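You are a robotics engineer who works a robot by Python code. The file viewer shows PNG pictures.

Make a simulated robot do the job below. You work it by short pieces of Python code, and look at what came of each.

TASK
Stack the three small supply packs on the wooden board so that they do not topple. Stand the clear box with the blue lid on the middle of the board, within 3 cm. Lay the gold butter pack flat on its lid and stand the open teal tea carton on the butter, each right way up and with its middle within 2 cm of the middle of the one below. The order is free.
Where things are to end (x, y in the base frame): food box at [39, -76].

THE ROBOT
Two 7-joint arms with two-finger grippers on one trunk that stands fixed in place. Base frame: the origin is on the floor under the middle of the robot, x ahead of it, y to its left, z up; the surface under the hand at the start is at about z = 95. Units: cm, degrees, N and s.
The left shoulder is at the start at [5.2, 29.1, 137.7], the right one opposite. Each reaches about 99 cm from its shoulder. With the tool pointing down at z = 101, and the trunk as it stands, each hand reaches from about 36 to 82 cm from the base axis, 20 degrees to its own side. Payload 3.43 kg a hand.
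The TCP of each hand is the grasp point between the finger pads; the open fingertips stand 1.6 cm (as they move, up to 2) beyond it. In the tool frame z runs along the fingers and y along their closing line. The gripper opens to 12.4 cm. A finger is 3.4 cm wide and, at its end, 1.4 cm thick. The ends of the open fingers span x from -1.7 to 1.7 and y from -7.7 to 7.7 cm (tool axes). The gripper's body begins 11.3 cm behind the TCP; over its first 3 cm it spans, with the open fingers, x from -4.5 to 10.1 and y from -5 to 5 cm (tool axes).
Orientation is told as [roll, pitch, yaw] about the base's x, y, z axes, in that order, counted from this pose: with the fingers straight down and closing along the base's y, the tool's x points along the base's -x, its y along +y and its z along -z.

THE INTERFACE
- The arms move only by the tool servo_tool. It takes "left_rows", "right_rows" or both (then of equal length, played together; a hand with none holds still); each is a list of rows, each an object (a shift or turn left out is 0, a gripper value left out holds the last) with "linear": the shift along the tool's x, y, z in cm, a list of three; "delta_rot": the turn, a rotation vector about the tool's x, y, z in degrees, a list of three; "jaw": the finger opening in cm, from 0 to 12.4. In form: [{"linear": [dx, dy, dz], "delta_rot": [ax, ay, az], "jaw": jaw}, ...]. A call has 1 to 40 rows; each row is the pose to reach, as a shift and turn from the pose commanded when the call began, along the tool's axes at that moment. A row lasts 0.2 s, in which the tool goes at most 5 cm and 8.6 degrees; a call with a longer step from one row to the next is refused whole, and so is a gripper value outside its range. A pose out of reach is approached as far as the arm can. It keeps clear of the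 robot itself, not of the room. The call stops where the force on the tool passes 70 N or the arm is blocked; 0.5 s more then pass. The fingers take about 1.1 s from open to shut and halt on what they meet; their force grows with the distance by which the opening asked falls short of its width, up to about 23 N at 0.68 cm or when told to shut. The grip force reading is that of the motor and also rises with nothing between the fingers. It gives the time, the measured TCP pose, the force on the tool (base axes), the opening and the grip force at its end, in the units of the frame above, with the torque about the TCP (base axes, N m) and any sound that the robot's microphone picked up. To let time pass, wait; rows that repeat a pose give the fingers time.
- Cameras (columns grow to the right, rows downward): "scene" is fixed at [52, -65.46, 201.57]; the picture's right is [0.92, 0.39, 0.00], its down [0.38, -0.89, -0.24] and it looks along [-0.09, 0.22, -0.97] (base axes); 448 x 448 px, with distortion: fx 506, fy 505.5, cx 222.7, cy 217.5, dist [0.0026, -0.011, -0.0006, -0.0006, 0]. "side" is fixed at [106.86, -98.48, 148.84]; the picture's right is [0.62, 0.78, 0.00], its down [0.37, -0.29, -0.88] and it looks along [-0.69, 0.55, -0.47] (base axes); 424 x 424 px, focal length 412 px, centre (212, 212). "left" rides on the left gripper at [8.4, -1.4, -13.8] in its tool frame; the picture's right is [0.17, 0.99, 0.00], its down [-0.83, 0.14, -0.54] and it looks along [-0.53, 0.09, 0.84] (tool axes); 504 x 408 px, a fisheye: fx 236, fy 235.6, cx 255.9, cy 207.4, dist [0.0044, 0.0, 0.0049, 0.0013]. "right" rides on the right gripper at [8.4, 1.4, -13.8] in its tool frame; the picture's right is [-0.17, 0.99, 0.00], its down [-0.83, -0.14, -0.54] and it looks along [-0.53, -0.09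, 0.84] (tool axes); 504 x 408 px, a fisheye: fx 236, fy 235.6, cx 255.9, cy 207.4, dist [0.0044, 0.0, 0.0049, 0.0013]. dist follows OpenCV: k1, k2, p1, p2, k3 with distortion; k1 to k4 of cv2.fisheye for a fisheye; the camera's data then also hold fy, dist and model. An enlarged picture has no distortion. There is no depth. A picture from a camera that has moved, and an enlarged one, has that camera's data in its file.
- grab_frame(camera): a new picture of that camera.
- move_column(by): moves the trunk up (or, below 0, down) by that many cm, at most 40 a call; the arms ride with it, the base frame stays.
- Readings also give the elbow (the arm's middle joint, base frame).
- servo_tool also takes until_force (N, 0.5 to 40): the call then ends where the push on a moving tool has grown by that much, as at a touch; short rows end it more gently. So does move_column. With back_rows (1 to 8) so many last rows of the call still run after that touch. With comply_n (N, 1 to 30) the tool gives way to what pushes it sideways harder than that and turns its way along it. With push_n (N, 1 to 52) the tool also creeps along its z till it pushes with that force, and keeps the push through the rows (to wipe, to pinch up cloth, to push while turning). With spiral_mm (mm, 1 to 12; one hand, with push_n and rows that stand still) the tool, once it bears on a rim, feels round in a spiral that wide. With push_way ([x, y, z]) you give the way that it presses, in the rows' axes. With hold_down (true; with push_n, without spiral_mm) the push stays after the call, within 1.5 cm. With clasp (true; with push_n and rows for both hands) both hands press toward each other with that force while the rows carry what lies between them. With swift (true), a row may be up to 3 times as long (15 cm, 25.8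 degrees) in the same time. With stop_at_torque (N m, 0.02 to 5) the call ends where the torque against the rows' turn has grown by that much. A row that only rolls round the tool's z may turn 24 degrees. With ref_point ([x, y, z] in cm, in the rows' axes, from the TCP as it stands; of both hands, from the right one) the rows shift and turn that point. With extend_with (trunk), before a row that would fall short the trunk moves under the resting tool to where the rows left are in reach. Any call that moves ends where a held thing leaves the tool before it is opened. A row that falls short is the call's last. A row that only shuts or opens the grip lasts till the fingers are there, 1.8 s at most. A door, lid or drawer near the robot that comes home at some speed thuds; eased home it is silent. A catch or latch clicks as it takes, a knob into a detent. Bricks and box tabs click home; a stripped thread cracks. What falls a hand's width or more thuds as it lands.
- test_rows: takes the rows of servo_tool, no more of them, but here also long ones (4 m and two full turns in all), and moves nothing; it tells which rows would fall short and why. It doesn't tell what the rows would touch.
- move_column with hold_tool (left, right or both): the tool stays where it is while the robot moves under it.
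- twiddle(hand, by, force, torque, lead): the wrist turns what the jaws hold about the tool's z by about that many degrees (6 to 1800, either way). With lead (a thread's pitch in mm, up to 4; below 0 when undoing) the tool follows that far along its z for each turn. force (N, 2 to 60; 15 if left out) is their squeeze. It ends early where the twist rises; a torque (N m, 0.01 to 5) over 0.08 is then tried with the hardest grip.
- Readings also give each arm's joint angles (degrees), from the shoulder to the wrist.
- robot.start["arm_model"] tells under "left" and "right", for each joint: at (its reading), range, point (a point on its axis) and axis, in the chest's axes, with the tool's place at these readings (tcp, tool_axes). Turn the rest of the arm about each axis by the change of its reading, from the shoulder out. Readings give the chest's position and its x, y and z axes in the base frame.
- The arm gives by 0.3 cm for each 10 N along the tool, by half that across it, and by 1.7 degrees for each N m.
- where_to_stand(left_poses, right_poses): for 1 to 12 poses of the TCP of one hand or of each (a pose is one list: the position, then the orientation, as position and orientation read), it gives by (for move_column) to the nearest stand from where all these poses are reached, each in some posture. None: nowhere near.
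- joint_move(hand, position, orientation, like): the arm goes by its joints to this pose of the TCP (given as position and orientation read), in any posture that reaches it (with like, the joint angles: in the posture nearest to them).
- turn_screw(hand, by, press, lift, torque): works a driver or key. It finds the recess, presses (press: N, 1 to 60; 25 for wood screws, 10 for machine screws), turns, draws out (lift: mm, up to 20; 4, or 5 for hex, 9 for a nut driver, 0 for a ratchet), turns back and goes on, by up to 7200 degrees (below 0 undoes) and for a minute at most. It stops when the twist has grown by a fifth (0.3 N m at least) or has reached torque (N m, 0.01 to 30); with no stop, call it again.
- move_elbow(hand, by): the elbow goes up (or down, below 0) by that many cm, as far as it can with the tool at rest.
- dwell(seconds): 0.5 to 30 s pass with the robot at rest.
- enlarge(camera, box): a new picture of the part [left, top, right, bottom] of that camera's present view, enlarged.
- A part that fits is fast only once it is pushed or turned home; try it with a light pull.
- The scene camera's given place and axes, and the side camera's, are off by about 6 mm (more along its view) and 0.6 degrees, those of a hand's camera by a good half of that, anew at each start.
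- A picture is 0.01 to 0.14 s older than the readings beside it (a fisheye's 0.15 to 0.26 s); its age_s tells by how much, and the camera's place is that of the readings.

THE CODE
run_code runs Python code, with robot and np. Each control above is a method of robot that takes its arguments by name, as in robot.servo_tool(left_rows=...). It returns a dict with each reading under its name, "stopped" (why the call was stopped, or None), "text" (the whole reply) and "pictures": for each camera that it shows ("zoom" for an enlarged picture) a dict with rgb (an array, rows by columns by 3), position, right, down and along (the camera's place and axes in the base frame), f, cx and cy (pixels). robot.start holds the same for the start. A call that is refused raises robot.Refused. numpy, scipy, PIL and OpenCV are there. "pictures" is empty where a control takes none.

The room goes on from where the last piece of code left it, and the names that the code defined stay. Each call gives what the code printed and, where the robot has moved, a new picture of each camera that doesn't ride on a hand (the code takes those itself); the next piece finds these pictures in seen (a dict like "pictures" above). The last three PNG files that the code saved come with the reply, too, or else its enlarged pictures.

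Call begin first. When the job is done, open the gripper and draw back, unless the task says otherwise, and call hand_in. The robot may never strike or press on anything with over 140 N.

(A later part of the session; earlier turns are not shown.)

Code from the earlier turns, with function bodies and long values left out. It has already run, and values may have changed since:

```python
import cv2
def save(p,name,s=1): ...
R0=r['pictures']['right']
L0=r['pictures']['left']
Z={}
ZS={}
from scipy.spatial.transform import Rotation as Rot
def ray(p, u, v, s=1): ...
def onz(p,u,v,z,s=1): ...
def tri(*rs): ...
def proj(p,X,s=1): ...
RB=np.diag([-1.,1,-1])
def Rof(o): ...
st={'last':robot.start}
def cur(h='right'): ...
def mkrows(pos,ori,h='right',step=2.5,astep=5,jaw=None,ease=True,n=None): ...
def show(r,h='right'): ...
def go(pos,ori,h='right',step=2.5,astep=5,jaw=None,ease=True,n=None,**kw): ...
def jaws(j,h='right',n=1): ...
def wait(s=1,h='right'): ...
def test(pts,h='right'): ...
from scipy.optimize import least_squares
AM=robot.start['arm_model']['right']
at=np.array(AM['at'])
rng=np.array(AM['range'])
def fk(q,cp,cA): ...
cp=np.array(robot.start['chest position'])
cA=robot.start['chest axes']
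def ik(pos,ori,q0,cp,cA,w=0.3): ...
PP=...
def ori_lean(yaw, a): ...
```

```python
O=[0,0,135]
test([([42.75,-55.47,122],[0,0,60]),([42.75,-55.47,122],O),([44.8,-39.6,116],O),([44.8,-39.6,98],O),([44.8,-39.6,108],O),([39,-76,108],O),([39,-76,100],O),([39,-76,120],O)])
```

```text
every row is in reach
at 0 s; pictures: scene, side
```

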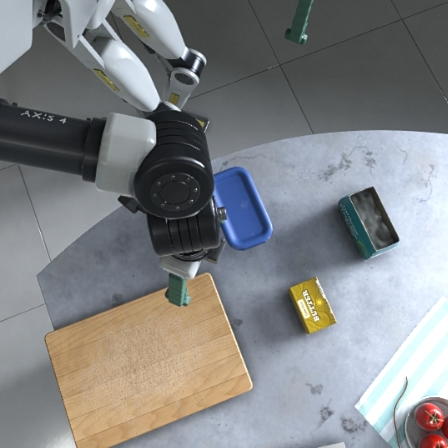

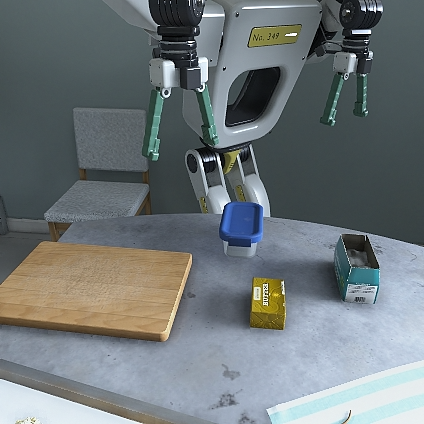

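```python
go([42.75,-60,122],O,astep=7.5)
go([41,-78,122],O)
HB=robot.grab_frame(camera='right')['pictures']['right']; save(HB,'hb.png',2)
print(st['last']['right_joint angles'])
go([44.8,-39.6,114],O)
HX=robot.grab_frame(camera='right')['pictures']['right']; save(HX,'hx.png',2)
print(st['last']['right_joint angles'])
```

```text
t 6.2 stop None pos [42.72, -59.99, 122.15] ori [0.0, 0.0, 135.2] F [0.5, -0.1, -0.5] M [0.01, 0.01, 0.01] w 12.42 g 0.0
t 8.9 stop None pos [41.12, -77.84, 121.91] ori [0.0, -0.1, 135.2] F [0.0, 0.1, -0.2] M [0.0, -0.02, 0.0] w 12.42 g 0.1
[-4.8, 133.3, -19.6, 73.1, -50.9, 50.9, -41.1]
t 14.3 stop None pos [44.92, -39.73, 113.88] ori [-0.2, 0.4, 134.6] F [0.1, 0.5, -0.3] M [-0.03, 0.01, 0.0] w 12.42 g 0.0
[-17.3, 135.3, 28.5, 121.4, -56.5, 20.4, 18.4]
at 14 s; pictures: scene, side, hb.png, hx.png
```

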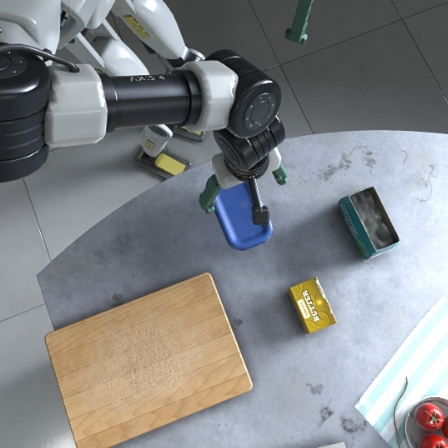

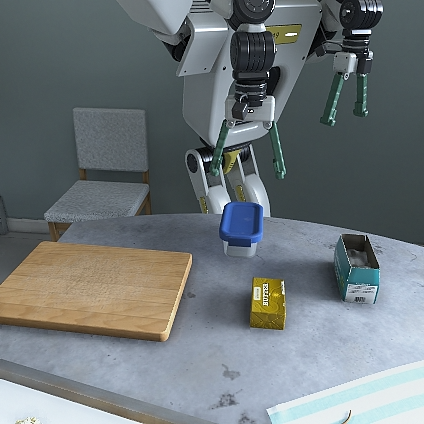

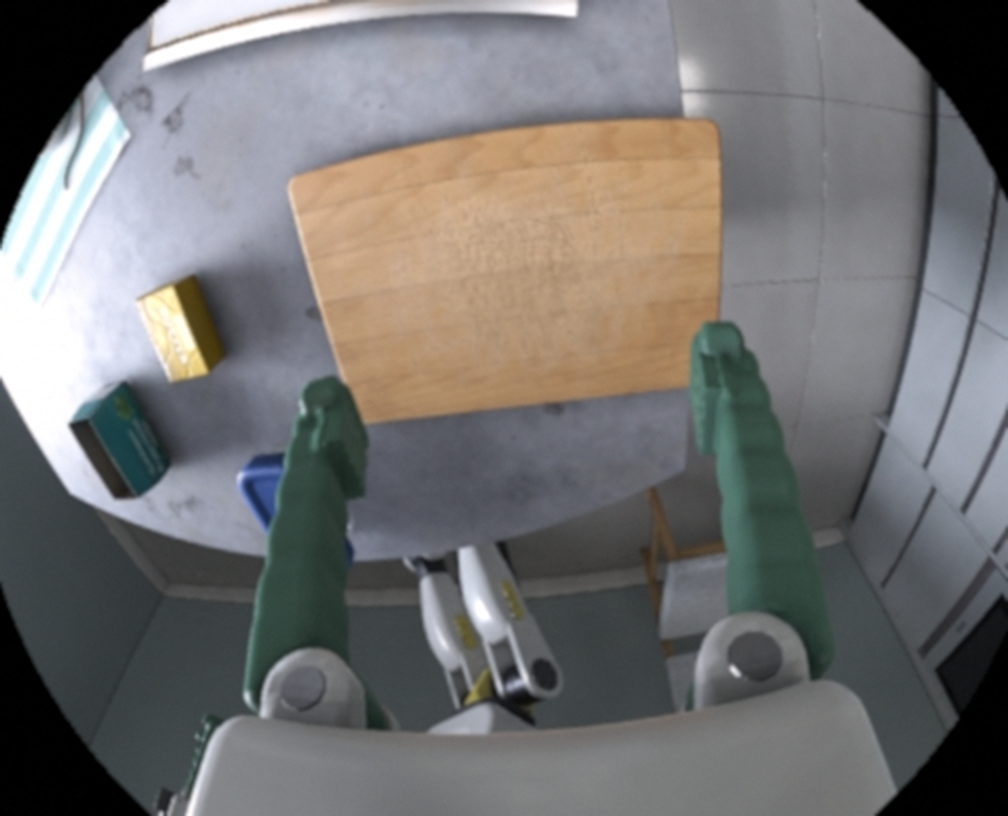

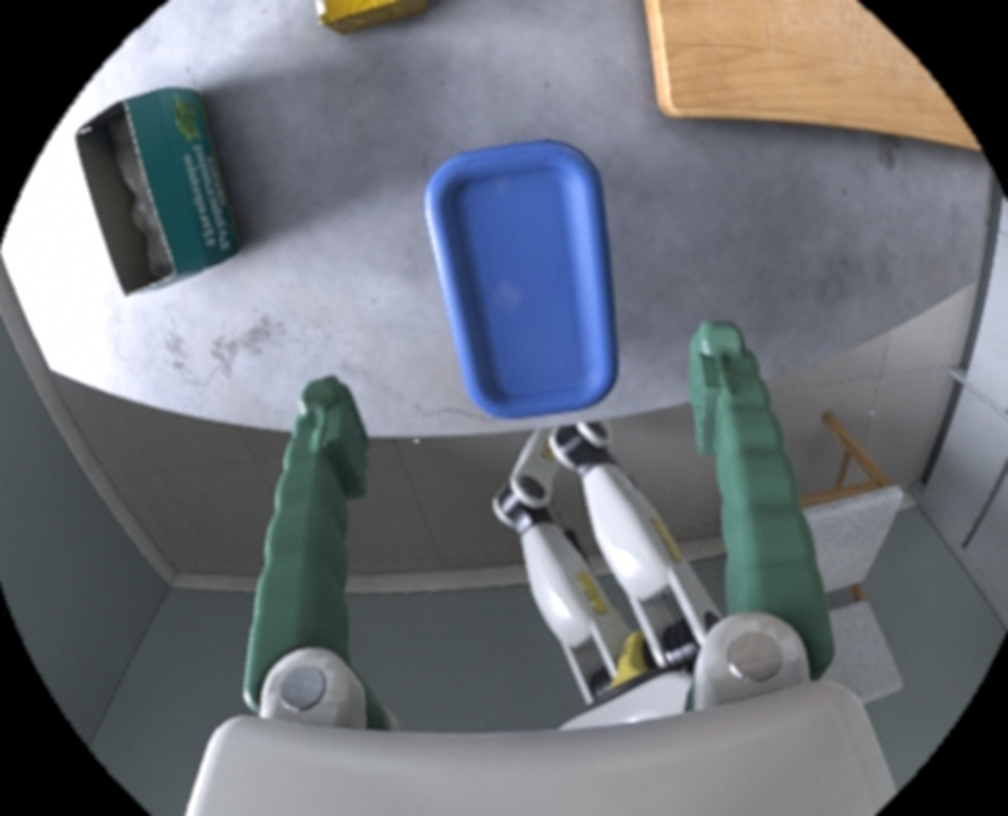

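```python
def outline(p,maskfn,z,seed=None):
    rgb=np.asarray(p['rgb']).astype(np.uint8)
    hsv=cv2.cvtColor(rgb,cv2.COLOR_RGB2HSV).astype(int)
    m=maskfn(hsv[...,0],hsv[...,1],hsv[...,2]).astype(np.uint8)
    m=cv2.morphologyEx(m,cv2.MORPH_CLOSE,np.ones((3,3),np.uint8))
    cs,_=cv2.findContours(m,cv2.RETR_EXTERNAL,cv2.CHAIN_APPROX_NONE)
    c=max(cs,key=cv2.contourArea)[:,0]
    P=np.array([onz(p,u,v,z)[:2] for u,v in c],np.float32)
    (cx,cy),(w,h),a=cv2.minAreaRect(P)
    if w<h: w,h,a=h,w,a+90
    a=(a+90)%180-90
    return np.array([cx,cy,w,h,a])
blue=lambda h,s,v:(h>103)&(h<122)&(s>105)&(v>60)
wood=lambda h,s,v:(h>8)&(h<22)&(s>50)&(v>120)
for z in (101,101.5,102):
    print(z,outline(HX,blue,z),outline(R0,blue,z),outline(L0,blue,z))
for z in (96.5,97,97.5):
    print('board',z,outline(HB,wood,z),outline(R0,wood,z))
print(tri(ray(HX,508,295,2),ray(R0,722,268,2)),tri(ray(HX,508,295,2),ray(ZS['box'],440,398,2),ray(Z['box'],478,342,2)))
print('board corners',tri(ray(HB,289,182,2),ray(R0,386,446,2)),tri(ray(HB,718,120,2),ray(R0,124,272,2)),tri(ray(HX,668,115,2),ray(R0,531,255,2)))
```

```text
101 [ 44.18 -40.3   17.36   9.85 -46.15] [ 44.52 -39.84  17.25   9.58 -45.89] [ 43.55 -40.52  18.68  10.37 -44.99]
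101.5 [ 44.29 -40.42  17.04   9.66 -46.15] [ 44.37 -40.04  17.01   9.44 -45.89] [ 43.41 -39.98  18.39  10.22 -44.99]
102 [ 44.39 -40.53  16.72   9.48 -46.15] [ 44.23 -40.24  16.77   9.31 -45.89] [ 43.28 -39.43  18.11  10.06 -44.99]
board 96.5 [ 39.25 -75.93  36.8   25.58  43.19] [ 39.39 -75.44  36.72  25.49  43.47]
board 97 [ 39.34 -76.05  36.33  25.26  43.19] [ 39.33 -75.18  36.26  25.17  43.47]
board 97.5 [ 39.43 -76.16  35.87  24.93  43.19] [ 39.27 -74.91  35.8   24.85  43.47]
(array([ 45.2 , -39.48, 102.56]), [0.31, 0.31]) (array([ 45.26, -38.93, 101.71]), [0.61, 0.47, 0.18])
board corners (array([ 61.08, -72.32,  96.43]), [0.27, 0.27]) (array([ 34.4 , -97.93,  95.28]), [0.18, 0.18]) (array([ 43.58, -54.03,  98.2 ]), [0.2, 0.2])
at 14 s; pictures: none, as the robot has not moved
```

```python
r=robot.enlarge(camera='side',box=[170,100,330,260]); zz=r['pictures']['zoom']; save(zz,'f.png',2)
```

```text
at 14 s; pictures: f.png
```

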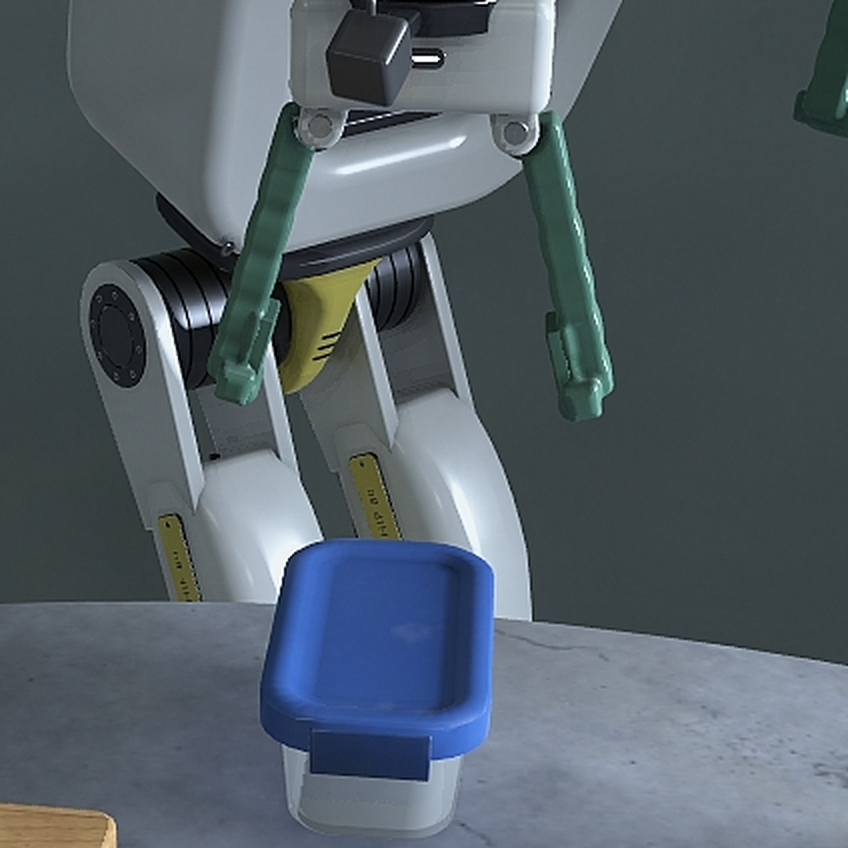

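```python
O1=[0,0,134]
go([44.4,-40.1,106],O1)
go([44.4,-40.1,100.6],O1,step=1,until_force=5)
H=robot.grab_frame(camera='right')['pictures']['right']; save(H,'h.png',2)
r=robot.enlarge(camera='side',box=[190,165,300,275]); zz=r['pictures']['zoom']; save(zz,'f.png',2)
```

```text
t 16.0 stop None pos [44.47, -40.19, 106.2] ori [0.2, -0.3, 134.1] F [-0.4, -1.1, 0.5] M [0.03, 0.01, -0.01] w 12.42 g 0.0
t 18.9 stop None pos [44.44, -40.07, 100.43] ori [-0.1, 0.3, 134.1] F [-0.8, -0.4, 0.2] M [0.0, -0.01, 0.03] w 12.42 g 0.0
at 19 s; pictures: scene, side, h.png, f.png
```

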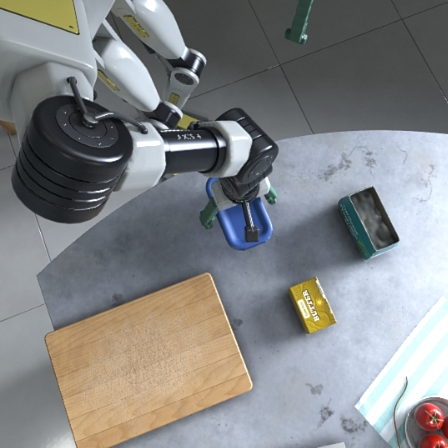

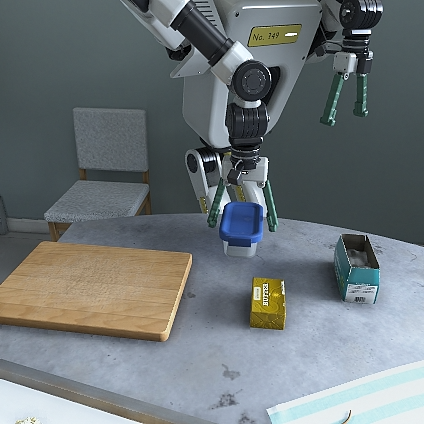

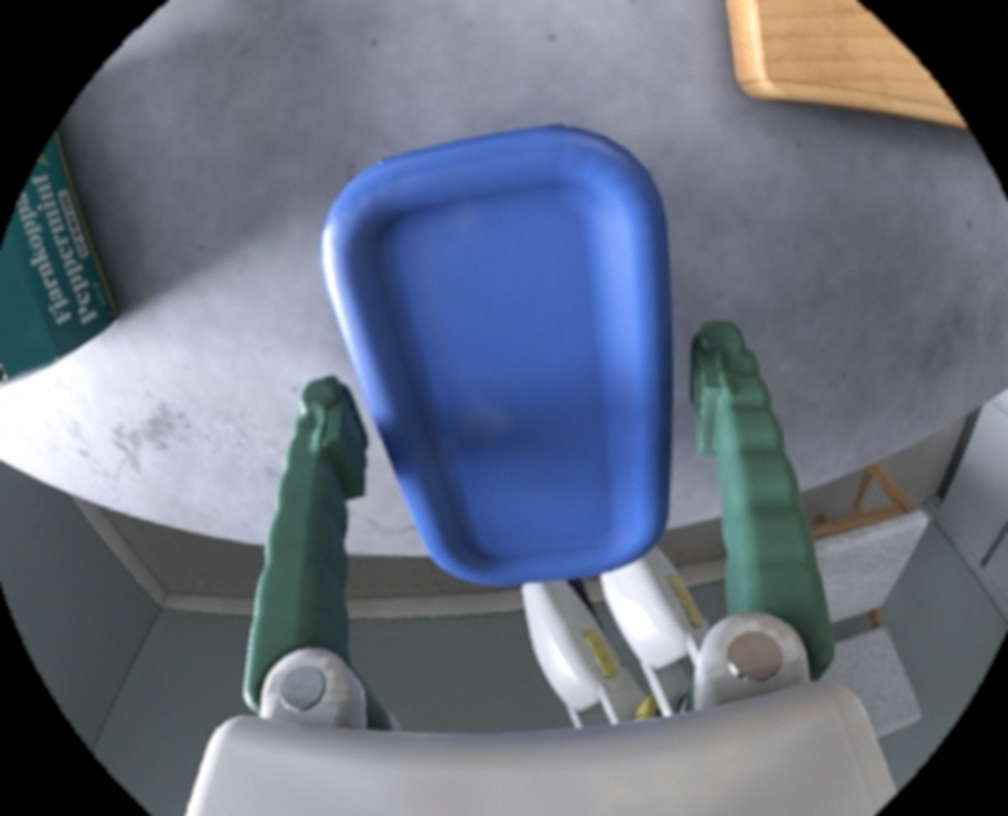

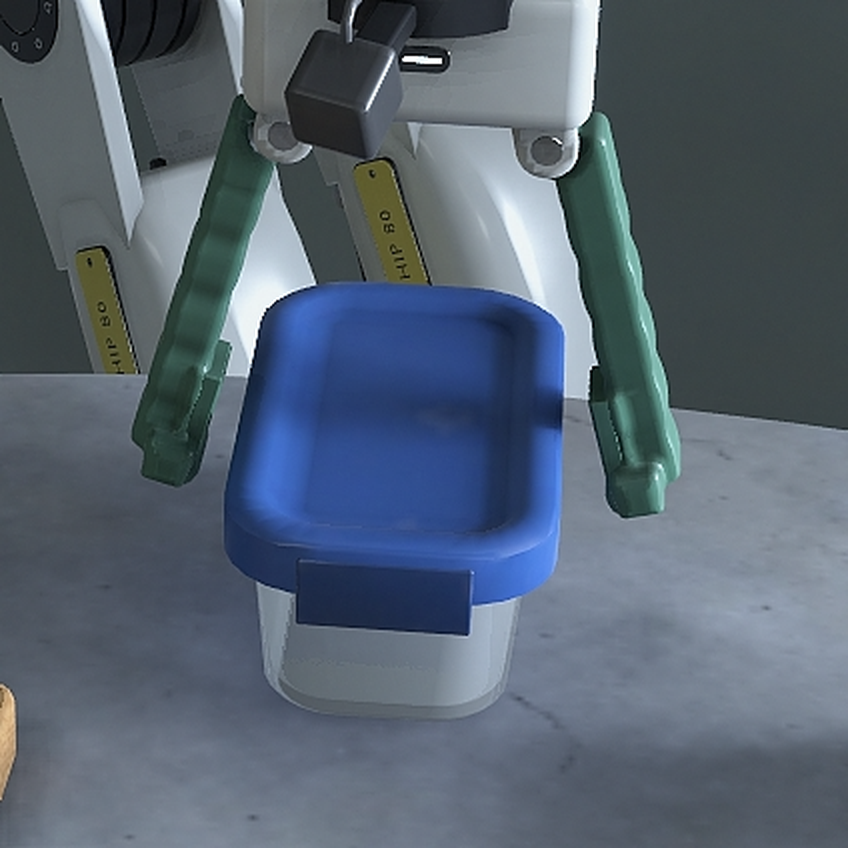

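```python
for z in (101.3,101.8,102.3): print(outline(H,blue,z))
r=robot.servo_tool(right_rows=[{'jaw':j} for j in (11.5,10.8,10.2,9.8,9.8)]); st['last']=r; show(r)
jaws(9.3,n=3)
jaws(8.9,n=3)
r=robot.enlarge(camera='side',box=[190,165,300,275]); zz=r['pictures']['zoom']; save(zz,'f.png',2)
```

```text
[ 43.94 -39.97  18.26  10.23 -45.92]
[ 44.13 -40.23  17.58   9.85 -45.92]
[ 44.33 -40.49  16.89   9.46 -45.92]
t 20.9 stop None pos [44.44, -40.07, 100.42] ori [0.0, 0.3, 134.1] F [0.2, -0.7, -0.4] M [0.02, -0.02, 0.04] w 10.3 g 13.6
t 21.7 stop None pos [44.44, -40.07, 100.42] ori [0.0, 0.3, 134.1] F [-0.3, 0.1, -0.4] M [-0.03, 0.01, 0.04] w 10.3 g 22.3
t 22.5 stop None pos [44.44, -40.07, 100.42] ori [0.0, 0.3, 134.1] F [-0.1, 0.4, 0.2] M [0.01, 0.01, 0.01] w 10.3 g 22.4
at 23 s; pictures: scene, side, f.png
```

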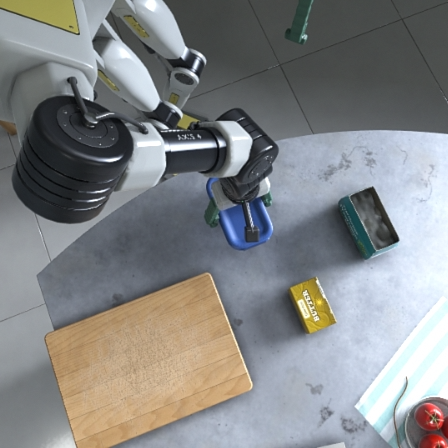

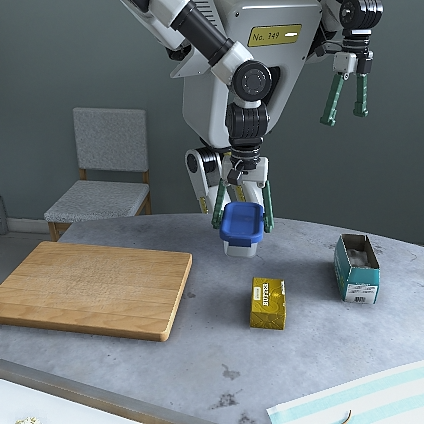

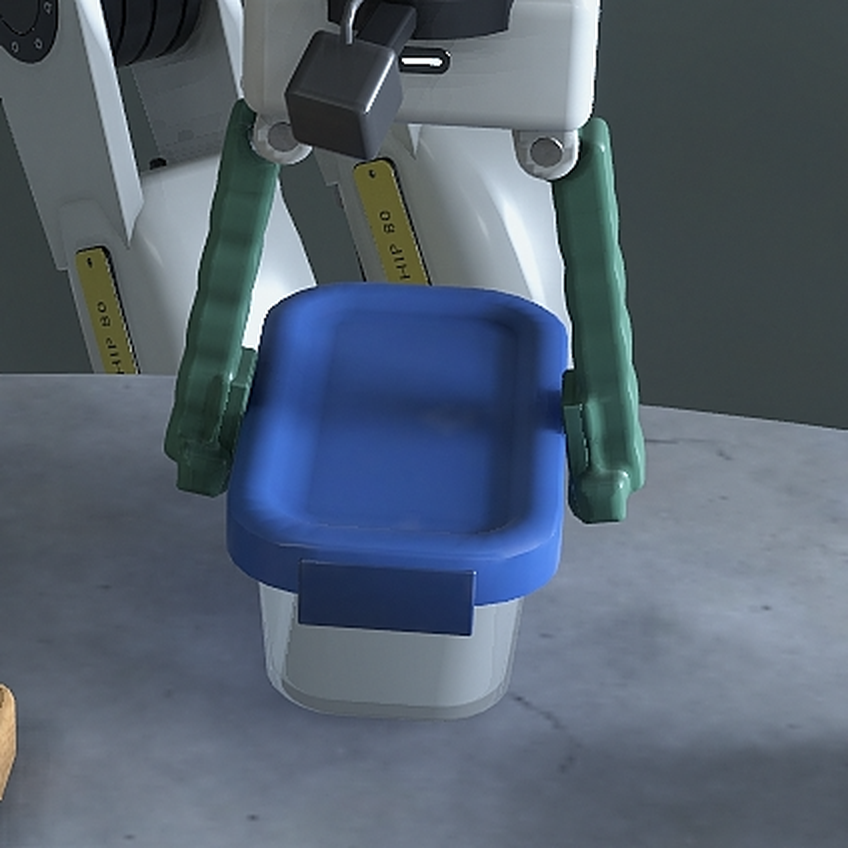

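```python
go([44.44,-40.07,103],O1,step=0.7)
wait(1)
H=robot.grab_frame(camera='right')['pictures']['right']; save(H,'h.png',2)
r=robot.enlarge(camera='side',box=[190,165,300,275]); zz=r['pictures']['zoom']; save(zz,'f.png',2)
```

```text
t 24.0 stop None pos [44.44, -40.11, 103.12] ori [-0.2, -0.3, 134.1] F [-0.7, -0.1, -1.2] M [0.01, 0.04, -0.01] w 10.3 g 22.3
t 25.0 stop None pos [44.44, -40.11, 103.11] ori [-0.2, -0.3, 134.1] F [-0.3, 0.3, -1.5] M [-0.01, 0.02, 0.01] w 10.3 g 22.4
at 25 s; pictures: scene, side, h.png, f.png
```

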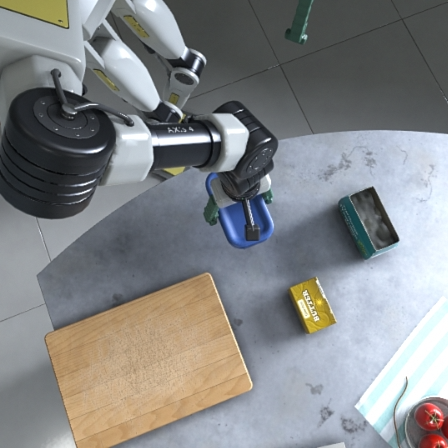

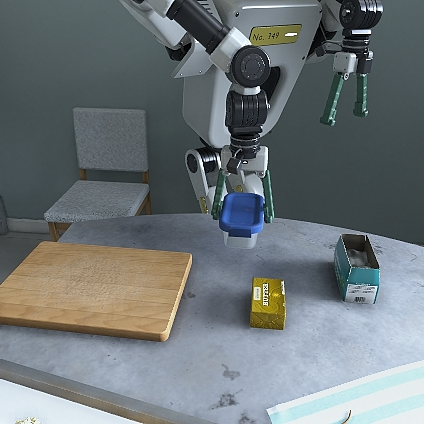

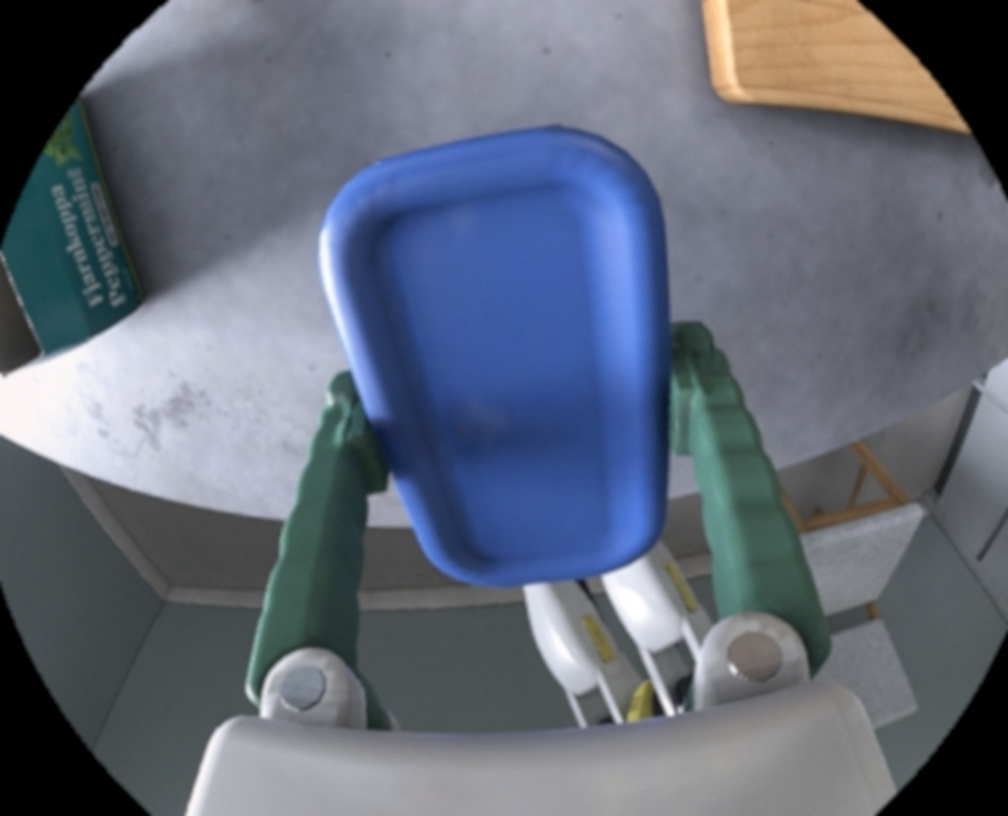

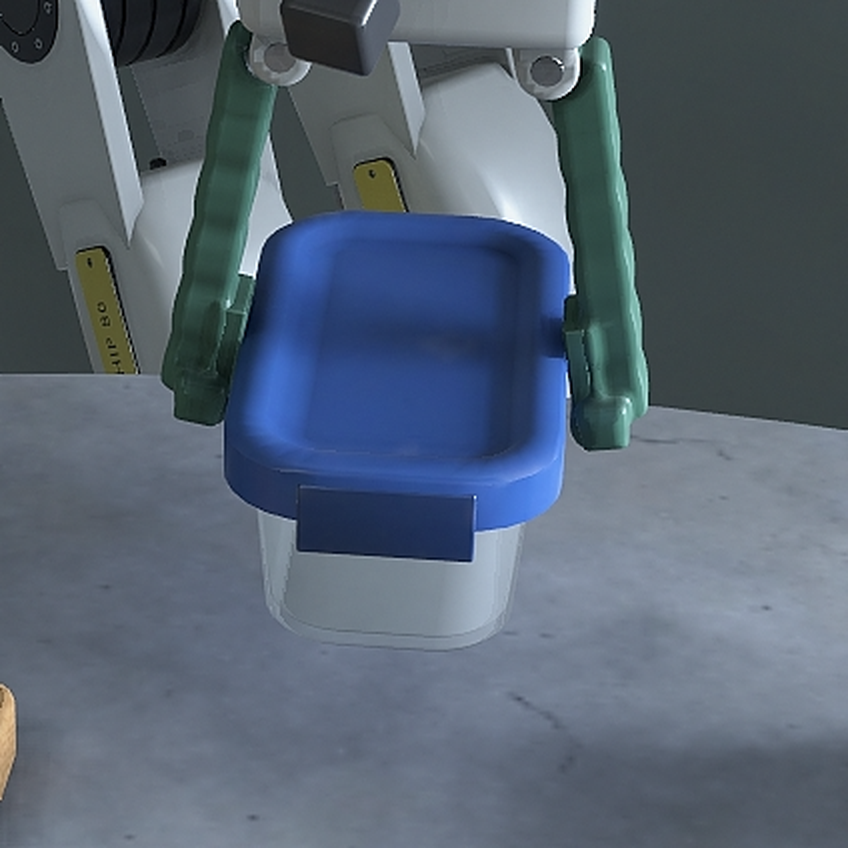

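```python
go([44.44,-40.1,108],O1,step=1.5)
go([39.2,-75.9,108],O1,step=2)
go([39.2,-75.9,104.5],O1,step=1)
H=robot.grab_frame(camera='right')['pictures']['right']; save(H,'h.png',2)
go([39.2,-75.9,101.3],O1,step=0.15,ease=False,until_force=3)
wait(0.6)
r=robot.enlarge(camera='side',box=[20,190,150,320]); zz=r['pictures']['zoom']; save(zz,'f.png',2)
```

```text
t 26.5 stop None pos [44.39, -40.13, 107.95] ori [0.3, 0.2, 133.5] F [0.4, -0.2, -0.9] M [0.02, -0.03, 0.01] w 10.3 g 22.0
t 32.8 stop None pos [39.37, -75.76, 108.01] ori [0.1, -0.1, 134.1] F [-0.3, -0.1, -1.0] M [0.01, -0.02, 0.01] w 10.3 g 22.0
t 34.3 stop None pos [39.24, -75.92, 104.36] ori [-0.4, 0.1, 134.2] F [-0.1, -0.3, -0.7] M [0.02, 0.0, -0.02] w 10.3 g 22.0
t 37.3 stop stopped in row 13 (right hand): the force on the tool changed by as much as was asked; the commanded pose now lies on the row's line, as far along as the tool got pos [39.02, -75.92, 102.65] ori [0.0, 0.1, 134.1] F [0.9, 0.2, 0.5] M [-0.04, -0.02, -0.03] w 10.3 g 21.8
t 37.9 stop None pos [39.02, -75.92, 102.65] ori [0.0, 0.1, 134.1] F [0.7, -0.3, -0.2] M [-0.02, -0.01, 0.03] w 10.3 g 22.3
at 38 s; pictures: scene, side, h.png, f.png
```

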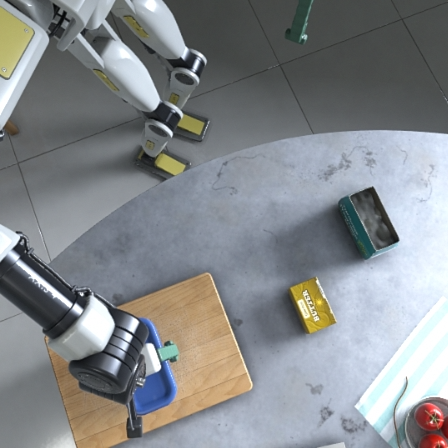

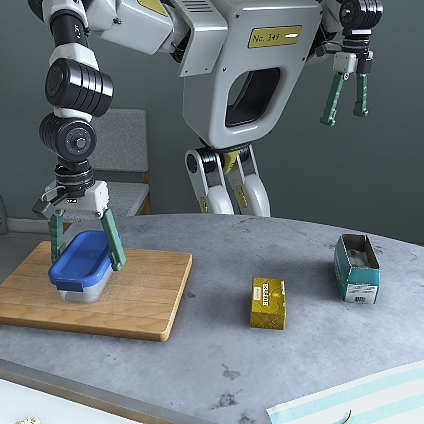

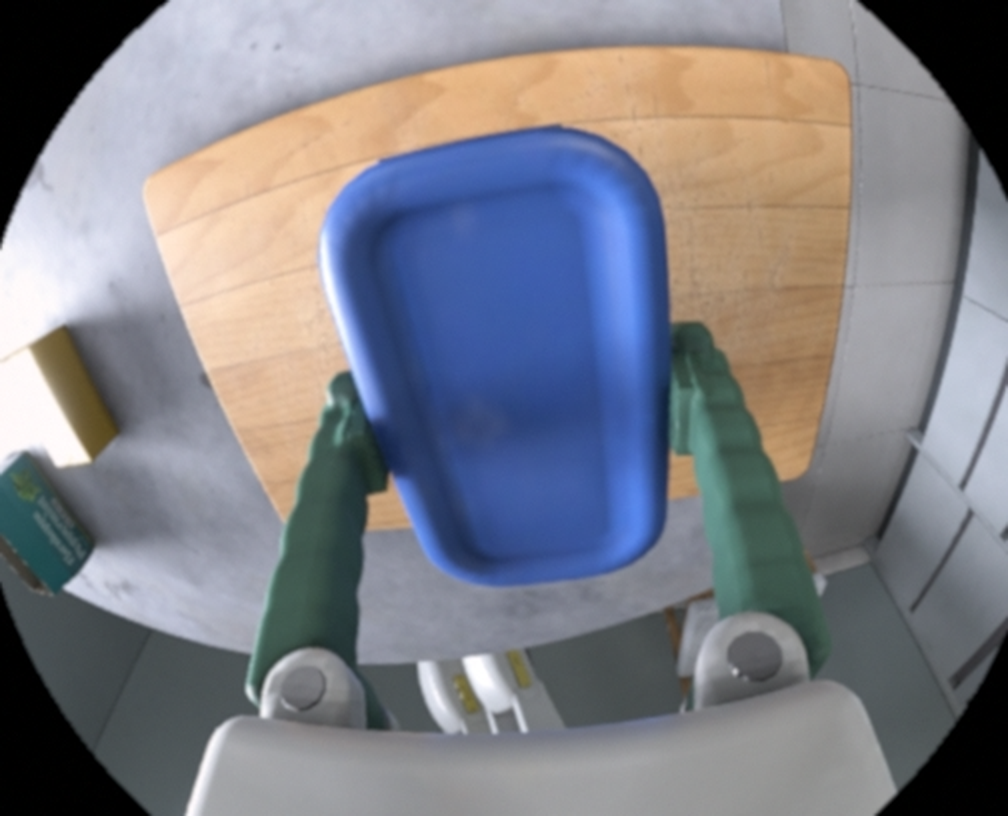

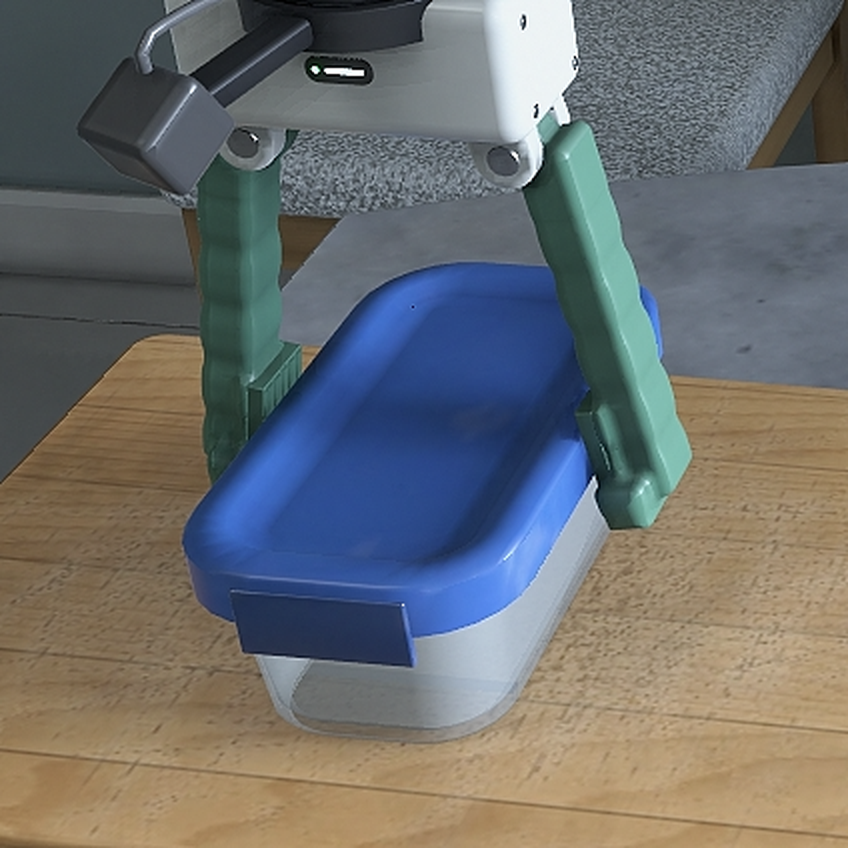

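```python
r=robot.servo_tool(right_rows=[{'jaw':j} for j in (10,10.4,10.8,11.4,12,12.4,12.4)]); st['last']=r; show(r)
p,_=cur()
go([p[0],p[1],114],O1,step=2)
HX2=robot.grab_frame(camera='right')['pictures']['right']; save(HX2,'h.png',2)
for z in (103.5,104,104.5): print(outline(HX2,blue,z))
print(outline(HX2,wood,97))
test([([65.6,-52.4,110],O),([65.6,-52.4,96.9],O),([65.6,-52.4,110],O),([39,-76,111],O),([39,-76,105],O),([39,-76,118],O)])
```

```text
t 40.1 stop None pos [39.06, -76.07, 102.7] ori [-0.1, -0.3, 134.1] F [0.3, 0.6, -0.4] M [0.0, 0.01, -0.05] w 12.36 g 0.1
t 42.4 stop None pos [39.12, -76.0, 113.91] ori [-0.2, 0.4, 134.1] F [-1.1, 0.0, 0.7] M [-0.03, 0.02, 0.0] w 12.36 g 0.2
[ 38.92 -76.27  17.2    9.66 -46.97]
[ 39.02 -76.4   16.85   9.46 -46.97]
[ 39.13 -76.54  16.49   9.26 -46.97]
[ 39.12 -75.84  36.29  25.34  43.13]
every row is in reach
at 42 s; pictures: scene, side, h.png
```

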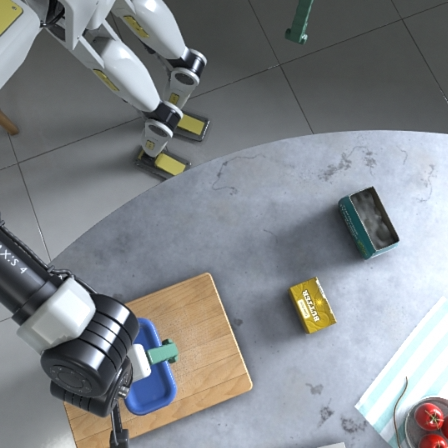

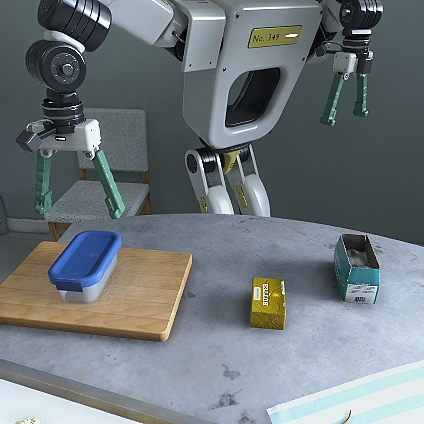

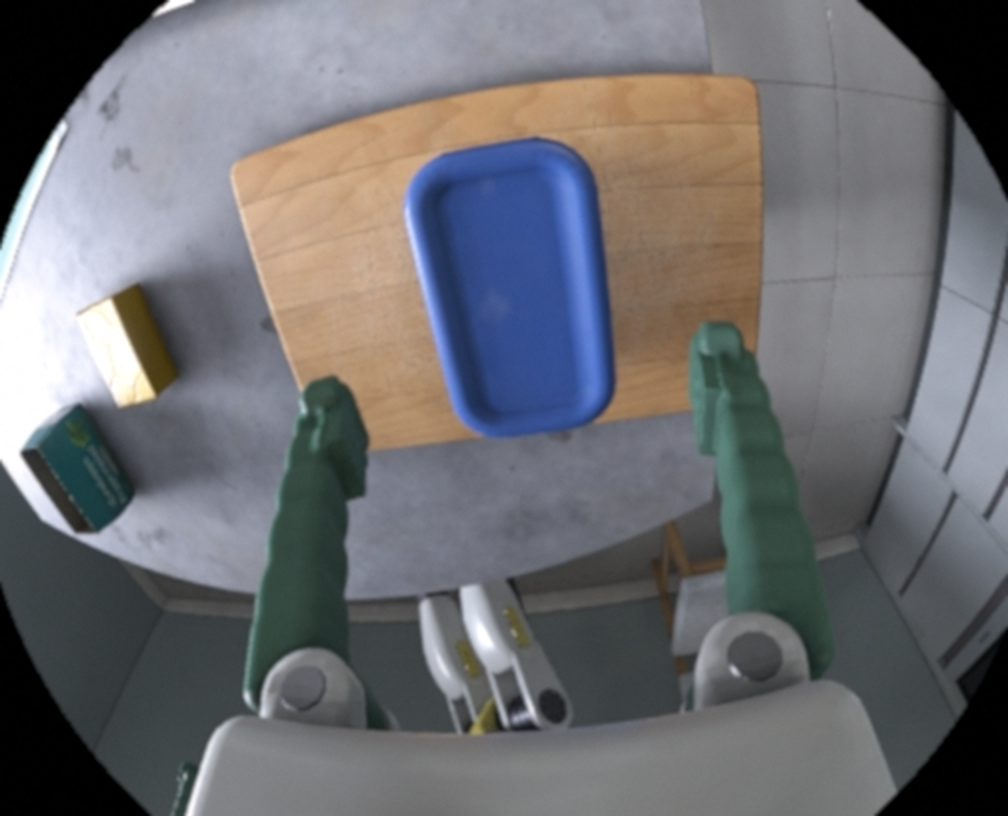

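```python
go([52,-64,113],O,step=2.5)
go([65.4,-52.4,107],O,step=2)
print(st['last']['right_joint angles'],st['last']['chest position'])
HU=robot.grab_frame(camera='right')['pictures']['right']; save(HU,'h.png',2)
gold=lambda h,s,v:(h>18)&(h<35)&(s>130)&(v>60)
for z in (98.3,98.8,99.3): print(outline(HU,gold,z))
```

```text
t 45.2 stop None pos [51.98, -63.86, 113.16] ori [0.5, -0.3, 135.1] F [-0.7, 0.2, 0.2] M [-0.01, 0.03, -0.03] w 12.36 g 0.1
t 48.6 stop None pos [65.48, -52.48, 107.24] ori [-0.4, 0.1, 134.9] F [-0.8, 0.2, 1.0] M [0.03, -0.01, 0.03] w 12.36 g 0.1
[-48.7, 146.9, 32.4, 58.3, -57.8, 38.3, -17.6] [3.38, 0.05, 138.14]
[ 65.36 -52.72  10.32   6.14 -45.5 ]
[ 65.47 -52.87  10.09   6.   -45.5 ]
[ 65.58 -53.02   9.87   5.87 -45.5 ]
at 49 s; pictures: scene, side, h.png
```

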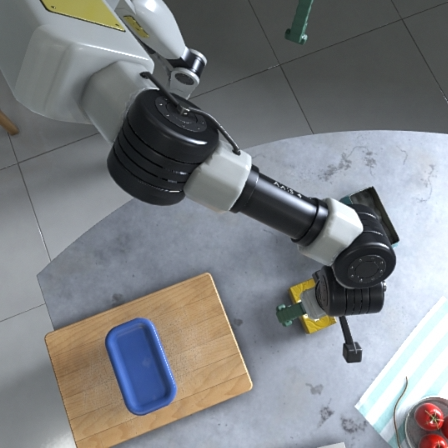

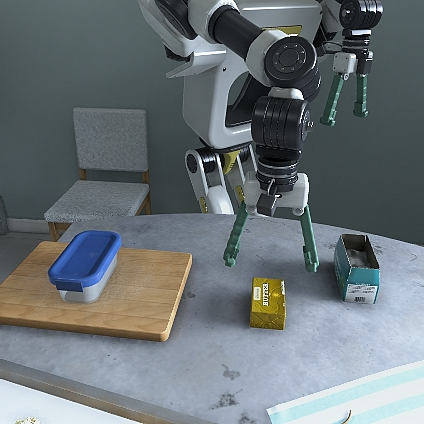

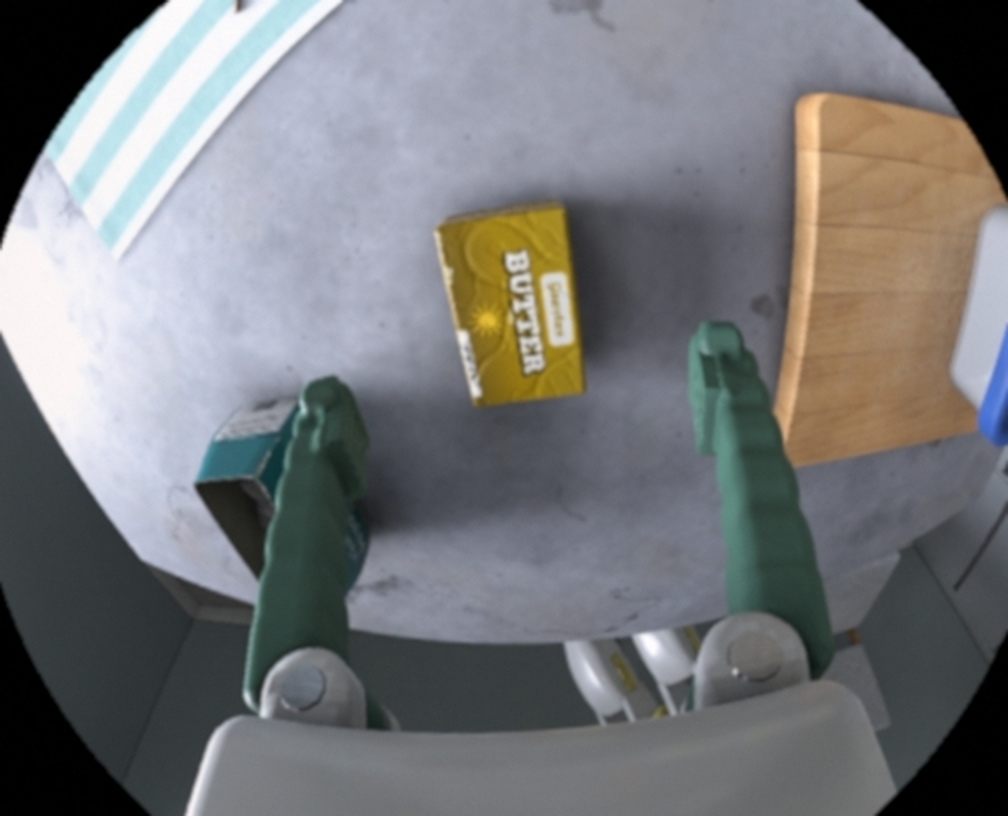

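```python
O2=[0,0,134.6]
go([65.35,-52.65,102],O2,step=1.5,jaw=9)
go([65.35,-52.65,98.1],O2,step=0.8,until_force=5)
H=robot.grab_frame(camera='right')['pictures']['right']; save(H,'h.png',2)
for z in (98.3,98.8,99.3): print(outline(H,gold,z))
print(tri(ray(HU,487,320,2),ray(ZS['but'],517,423,2),ray(Z['but'],510,349,2)))
r=robot.enlarge(camera='side',box=[220,245,320,345]); zz=r['pictures']['zoom']; save(zz,'f.png',2)
```

```text
t 50.0 stop None pos [65.51, -52.65, 101.66] ori [0.0, 0.3, 134.4] F [0.0, 0.6, -0.2] M [-0.01, 0.02, 0.01] w 8.96 g 0.0
t 52.1 stop None pos [65.35, -52.72, 98.0] ori [0.2, -0.5, 134.3] F [0.2, -0.4, -0.1] M [0.02, -0.02, -0.02] w 8.96 g 0.2
[ 60.8  -46.38  12.96   6.38 -44.63]
[ 61.14 -46.86  12.49   6.15 -44.63]
[ 61.49 -47.34  12.02   5.92 -44.63]
(array([ 66.56, -51.07,  98.76]), [0.54, 0.51, 0.1])
at 52 s; pictures: scene, side, h.png, f.png
```

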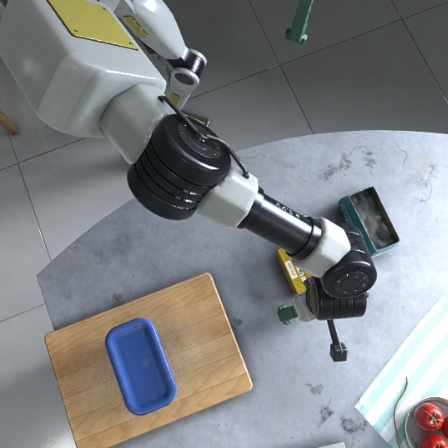

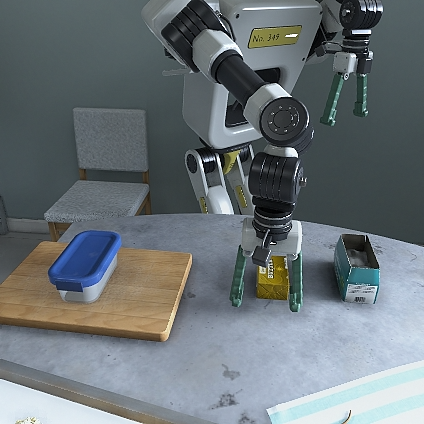

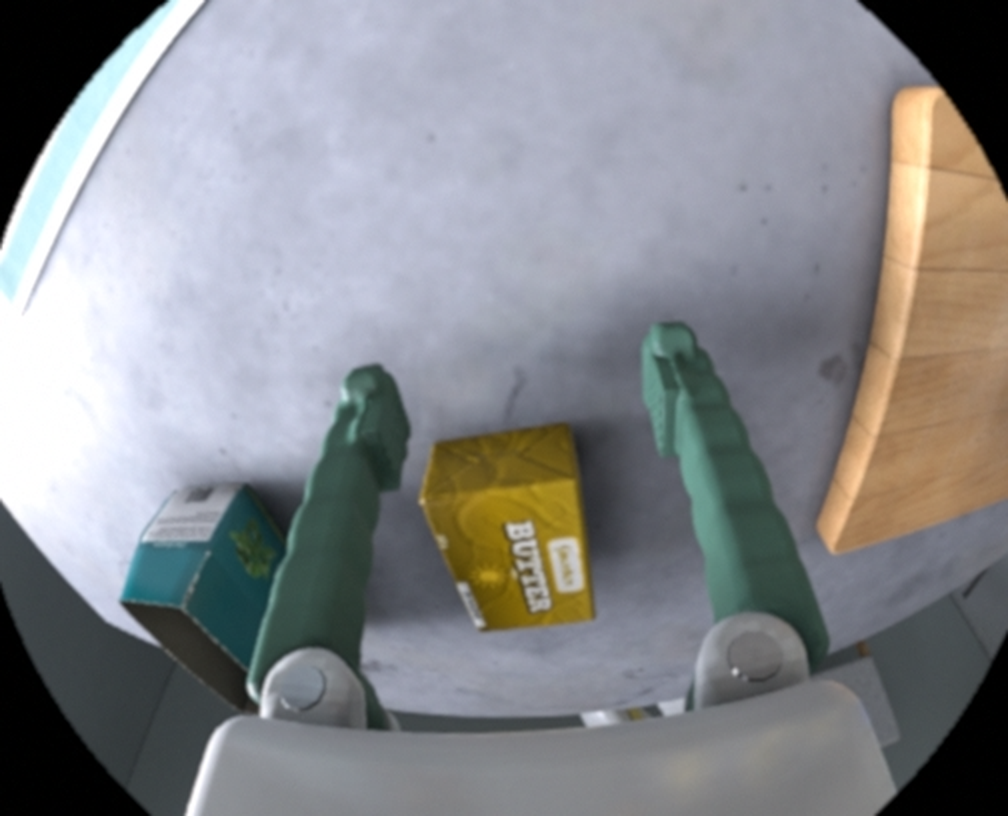

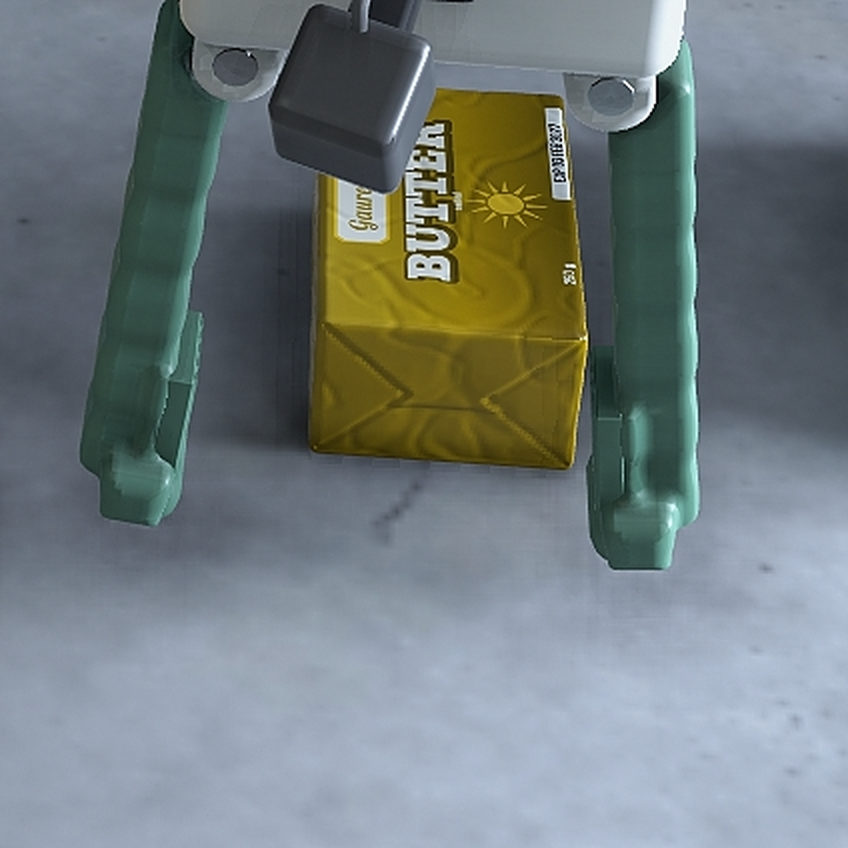

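```python
go([65.35,-52.65,108],O2,step=1.5)
wait(1.5)
H1=robot.grab_frame(camera='right')['pictures']['right']; save(H1,'h.png',2)
print(outline(H1,gold,98.8))
r=robot.enlarge(camera='side',box=[220,225,320,325]); zz=r['pictures']['zoom']; save(zz,'f.png',2)
```

```text
t 54.5 stop None pos [65.22, -52.49, 108.18] ori [-0.1, 0.1, 134.9] F [0.3, 0.4, 0.5] M [0.02, 0.02, 0.0] w 8.96 g 0.1
t 56.0 stop None pos [65.21, -52.48, 108.2] ori [-0.1, 0.1, 134.9] F [-0.2, -0.2, -0.8] M [-0.02, -0.05, 0.0] w 8.96 g 0.1
[ 60.74 -46.79  11.29   6.12 -45.35]
at 56 s; pictures: scene, side, h.png, f.png
```

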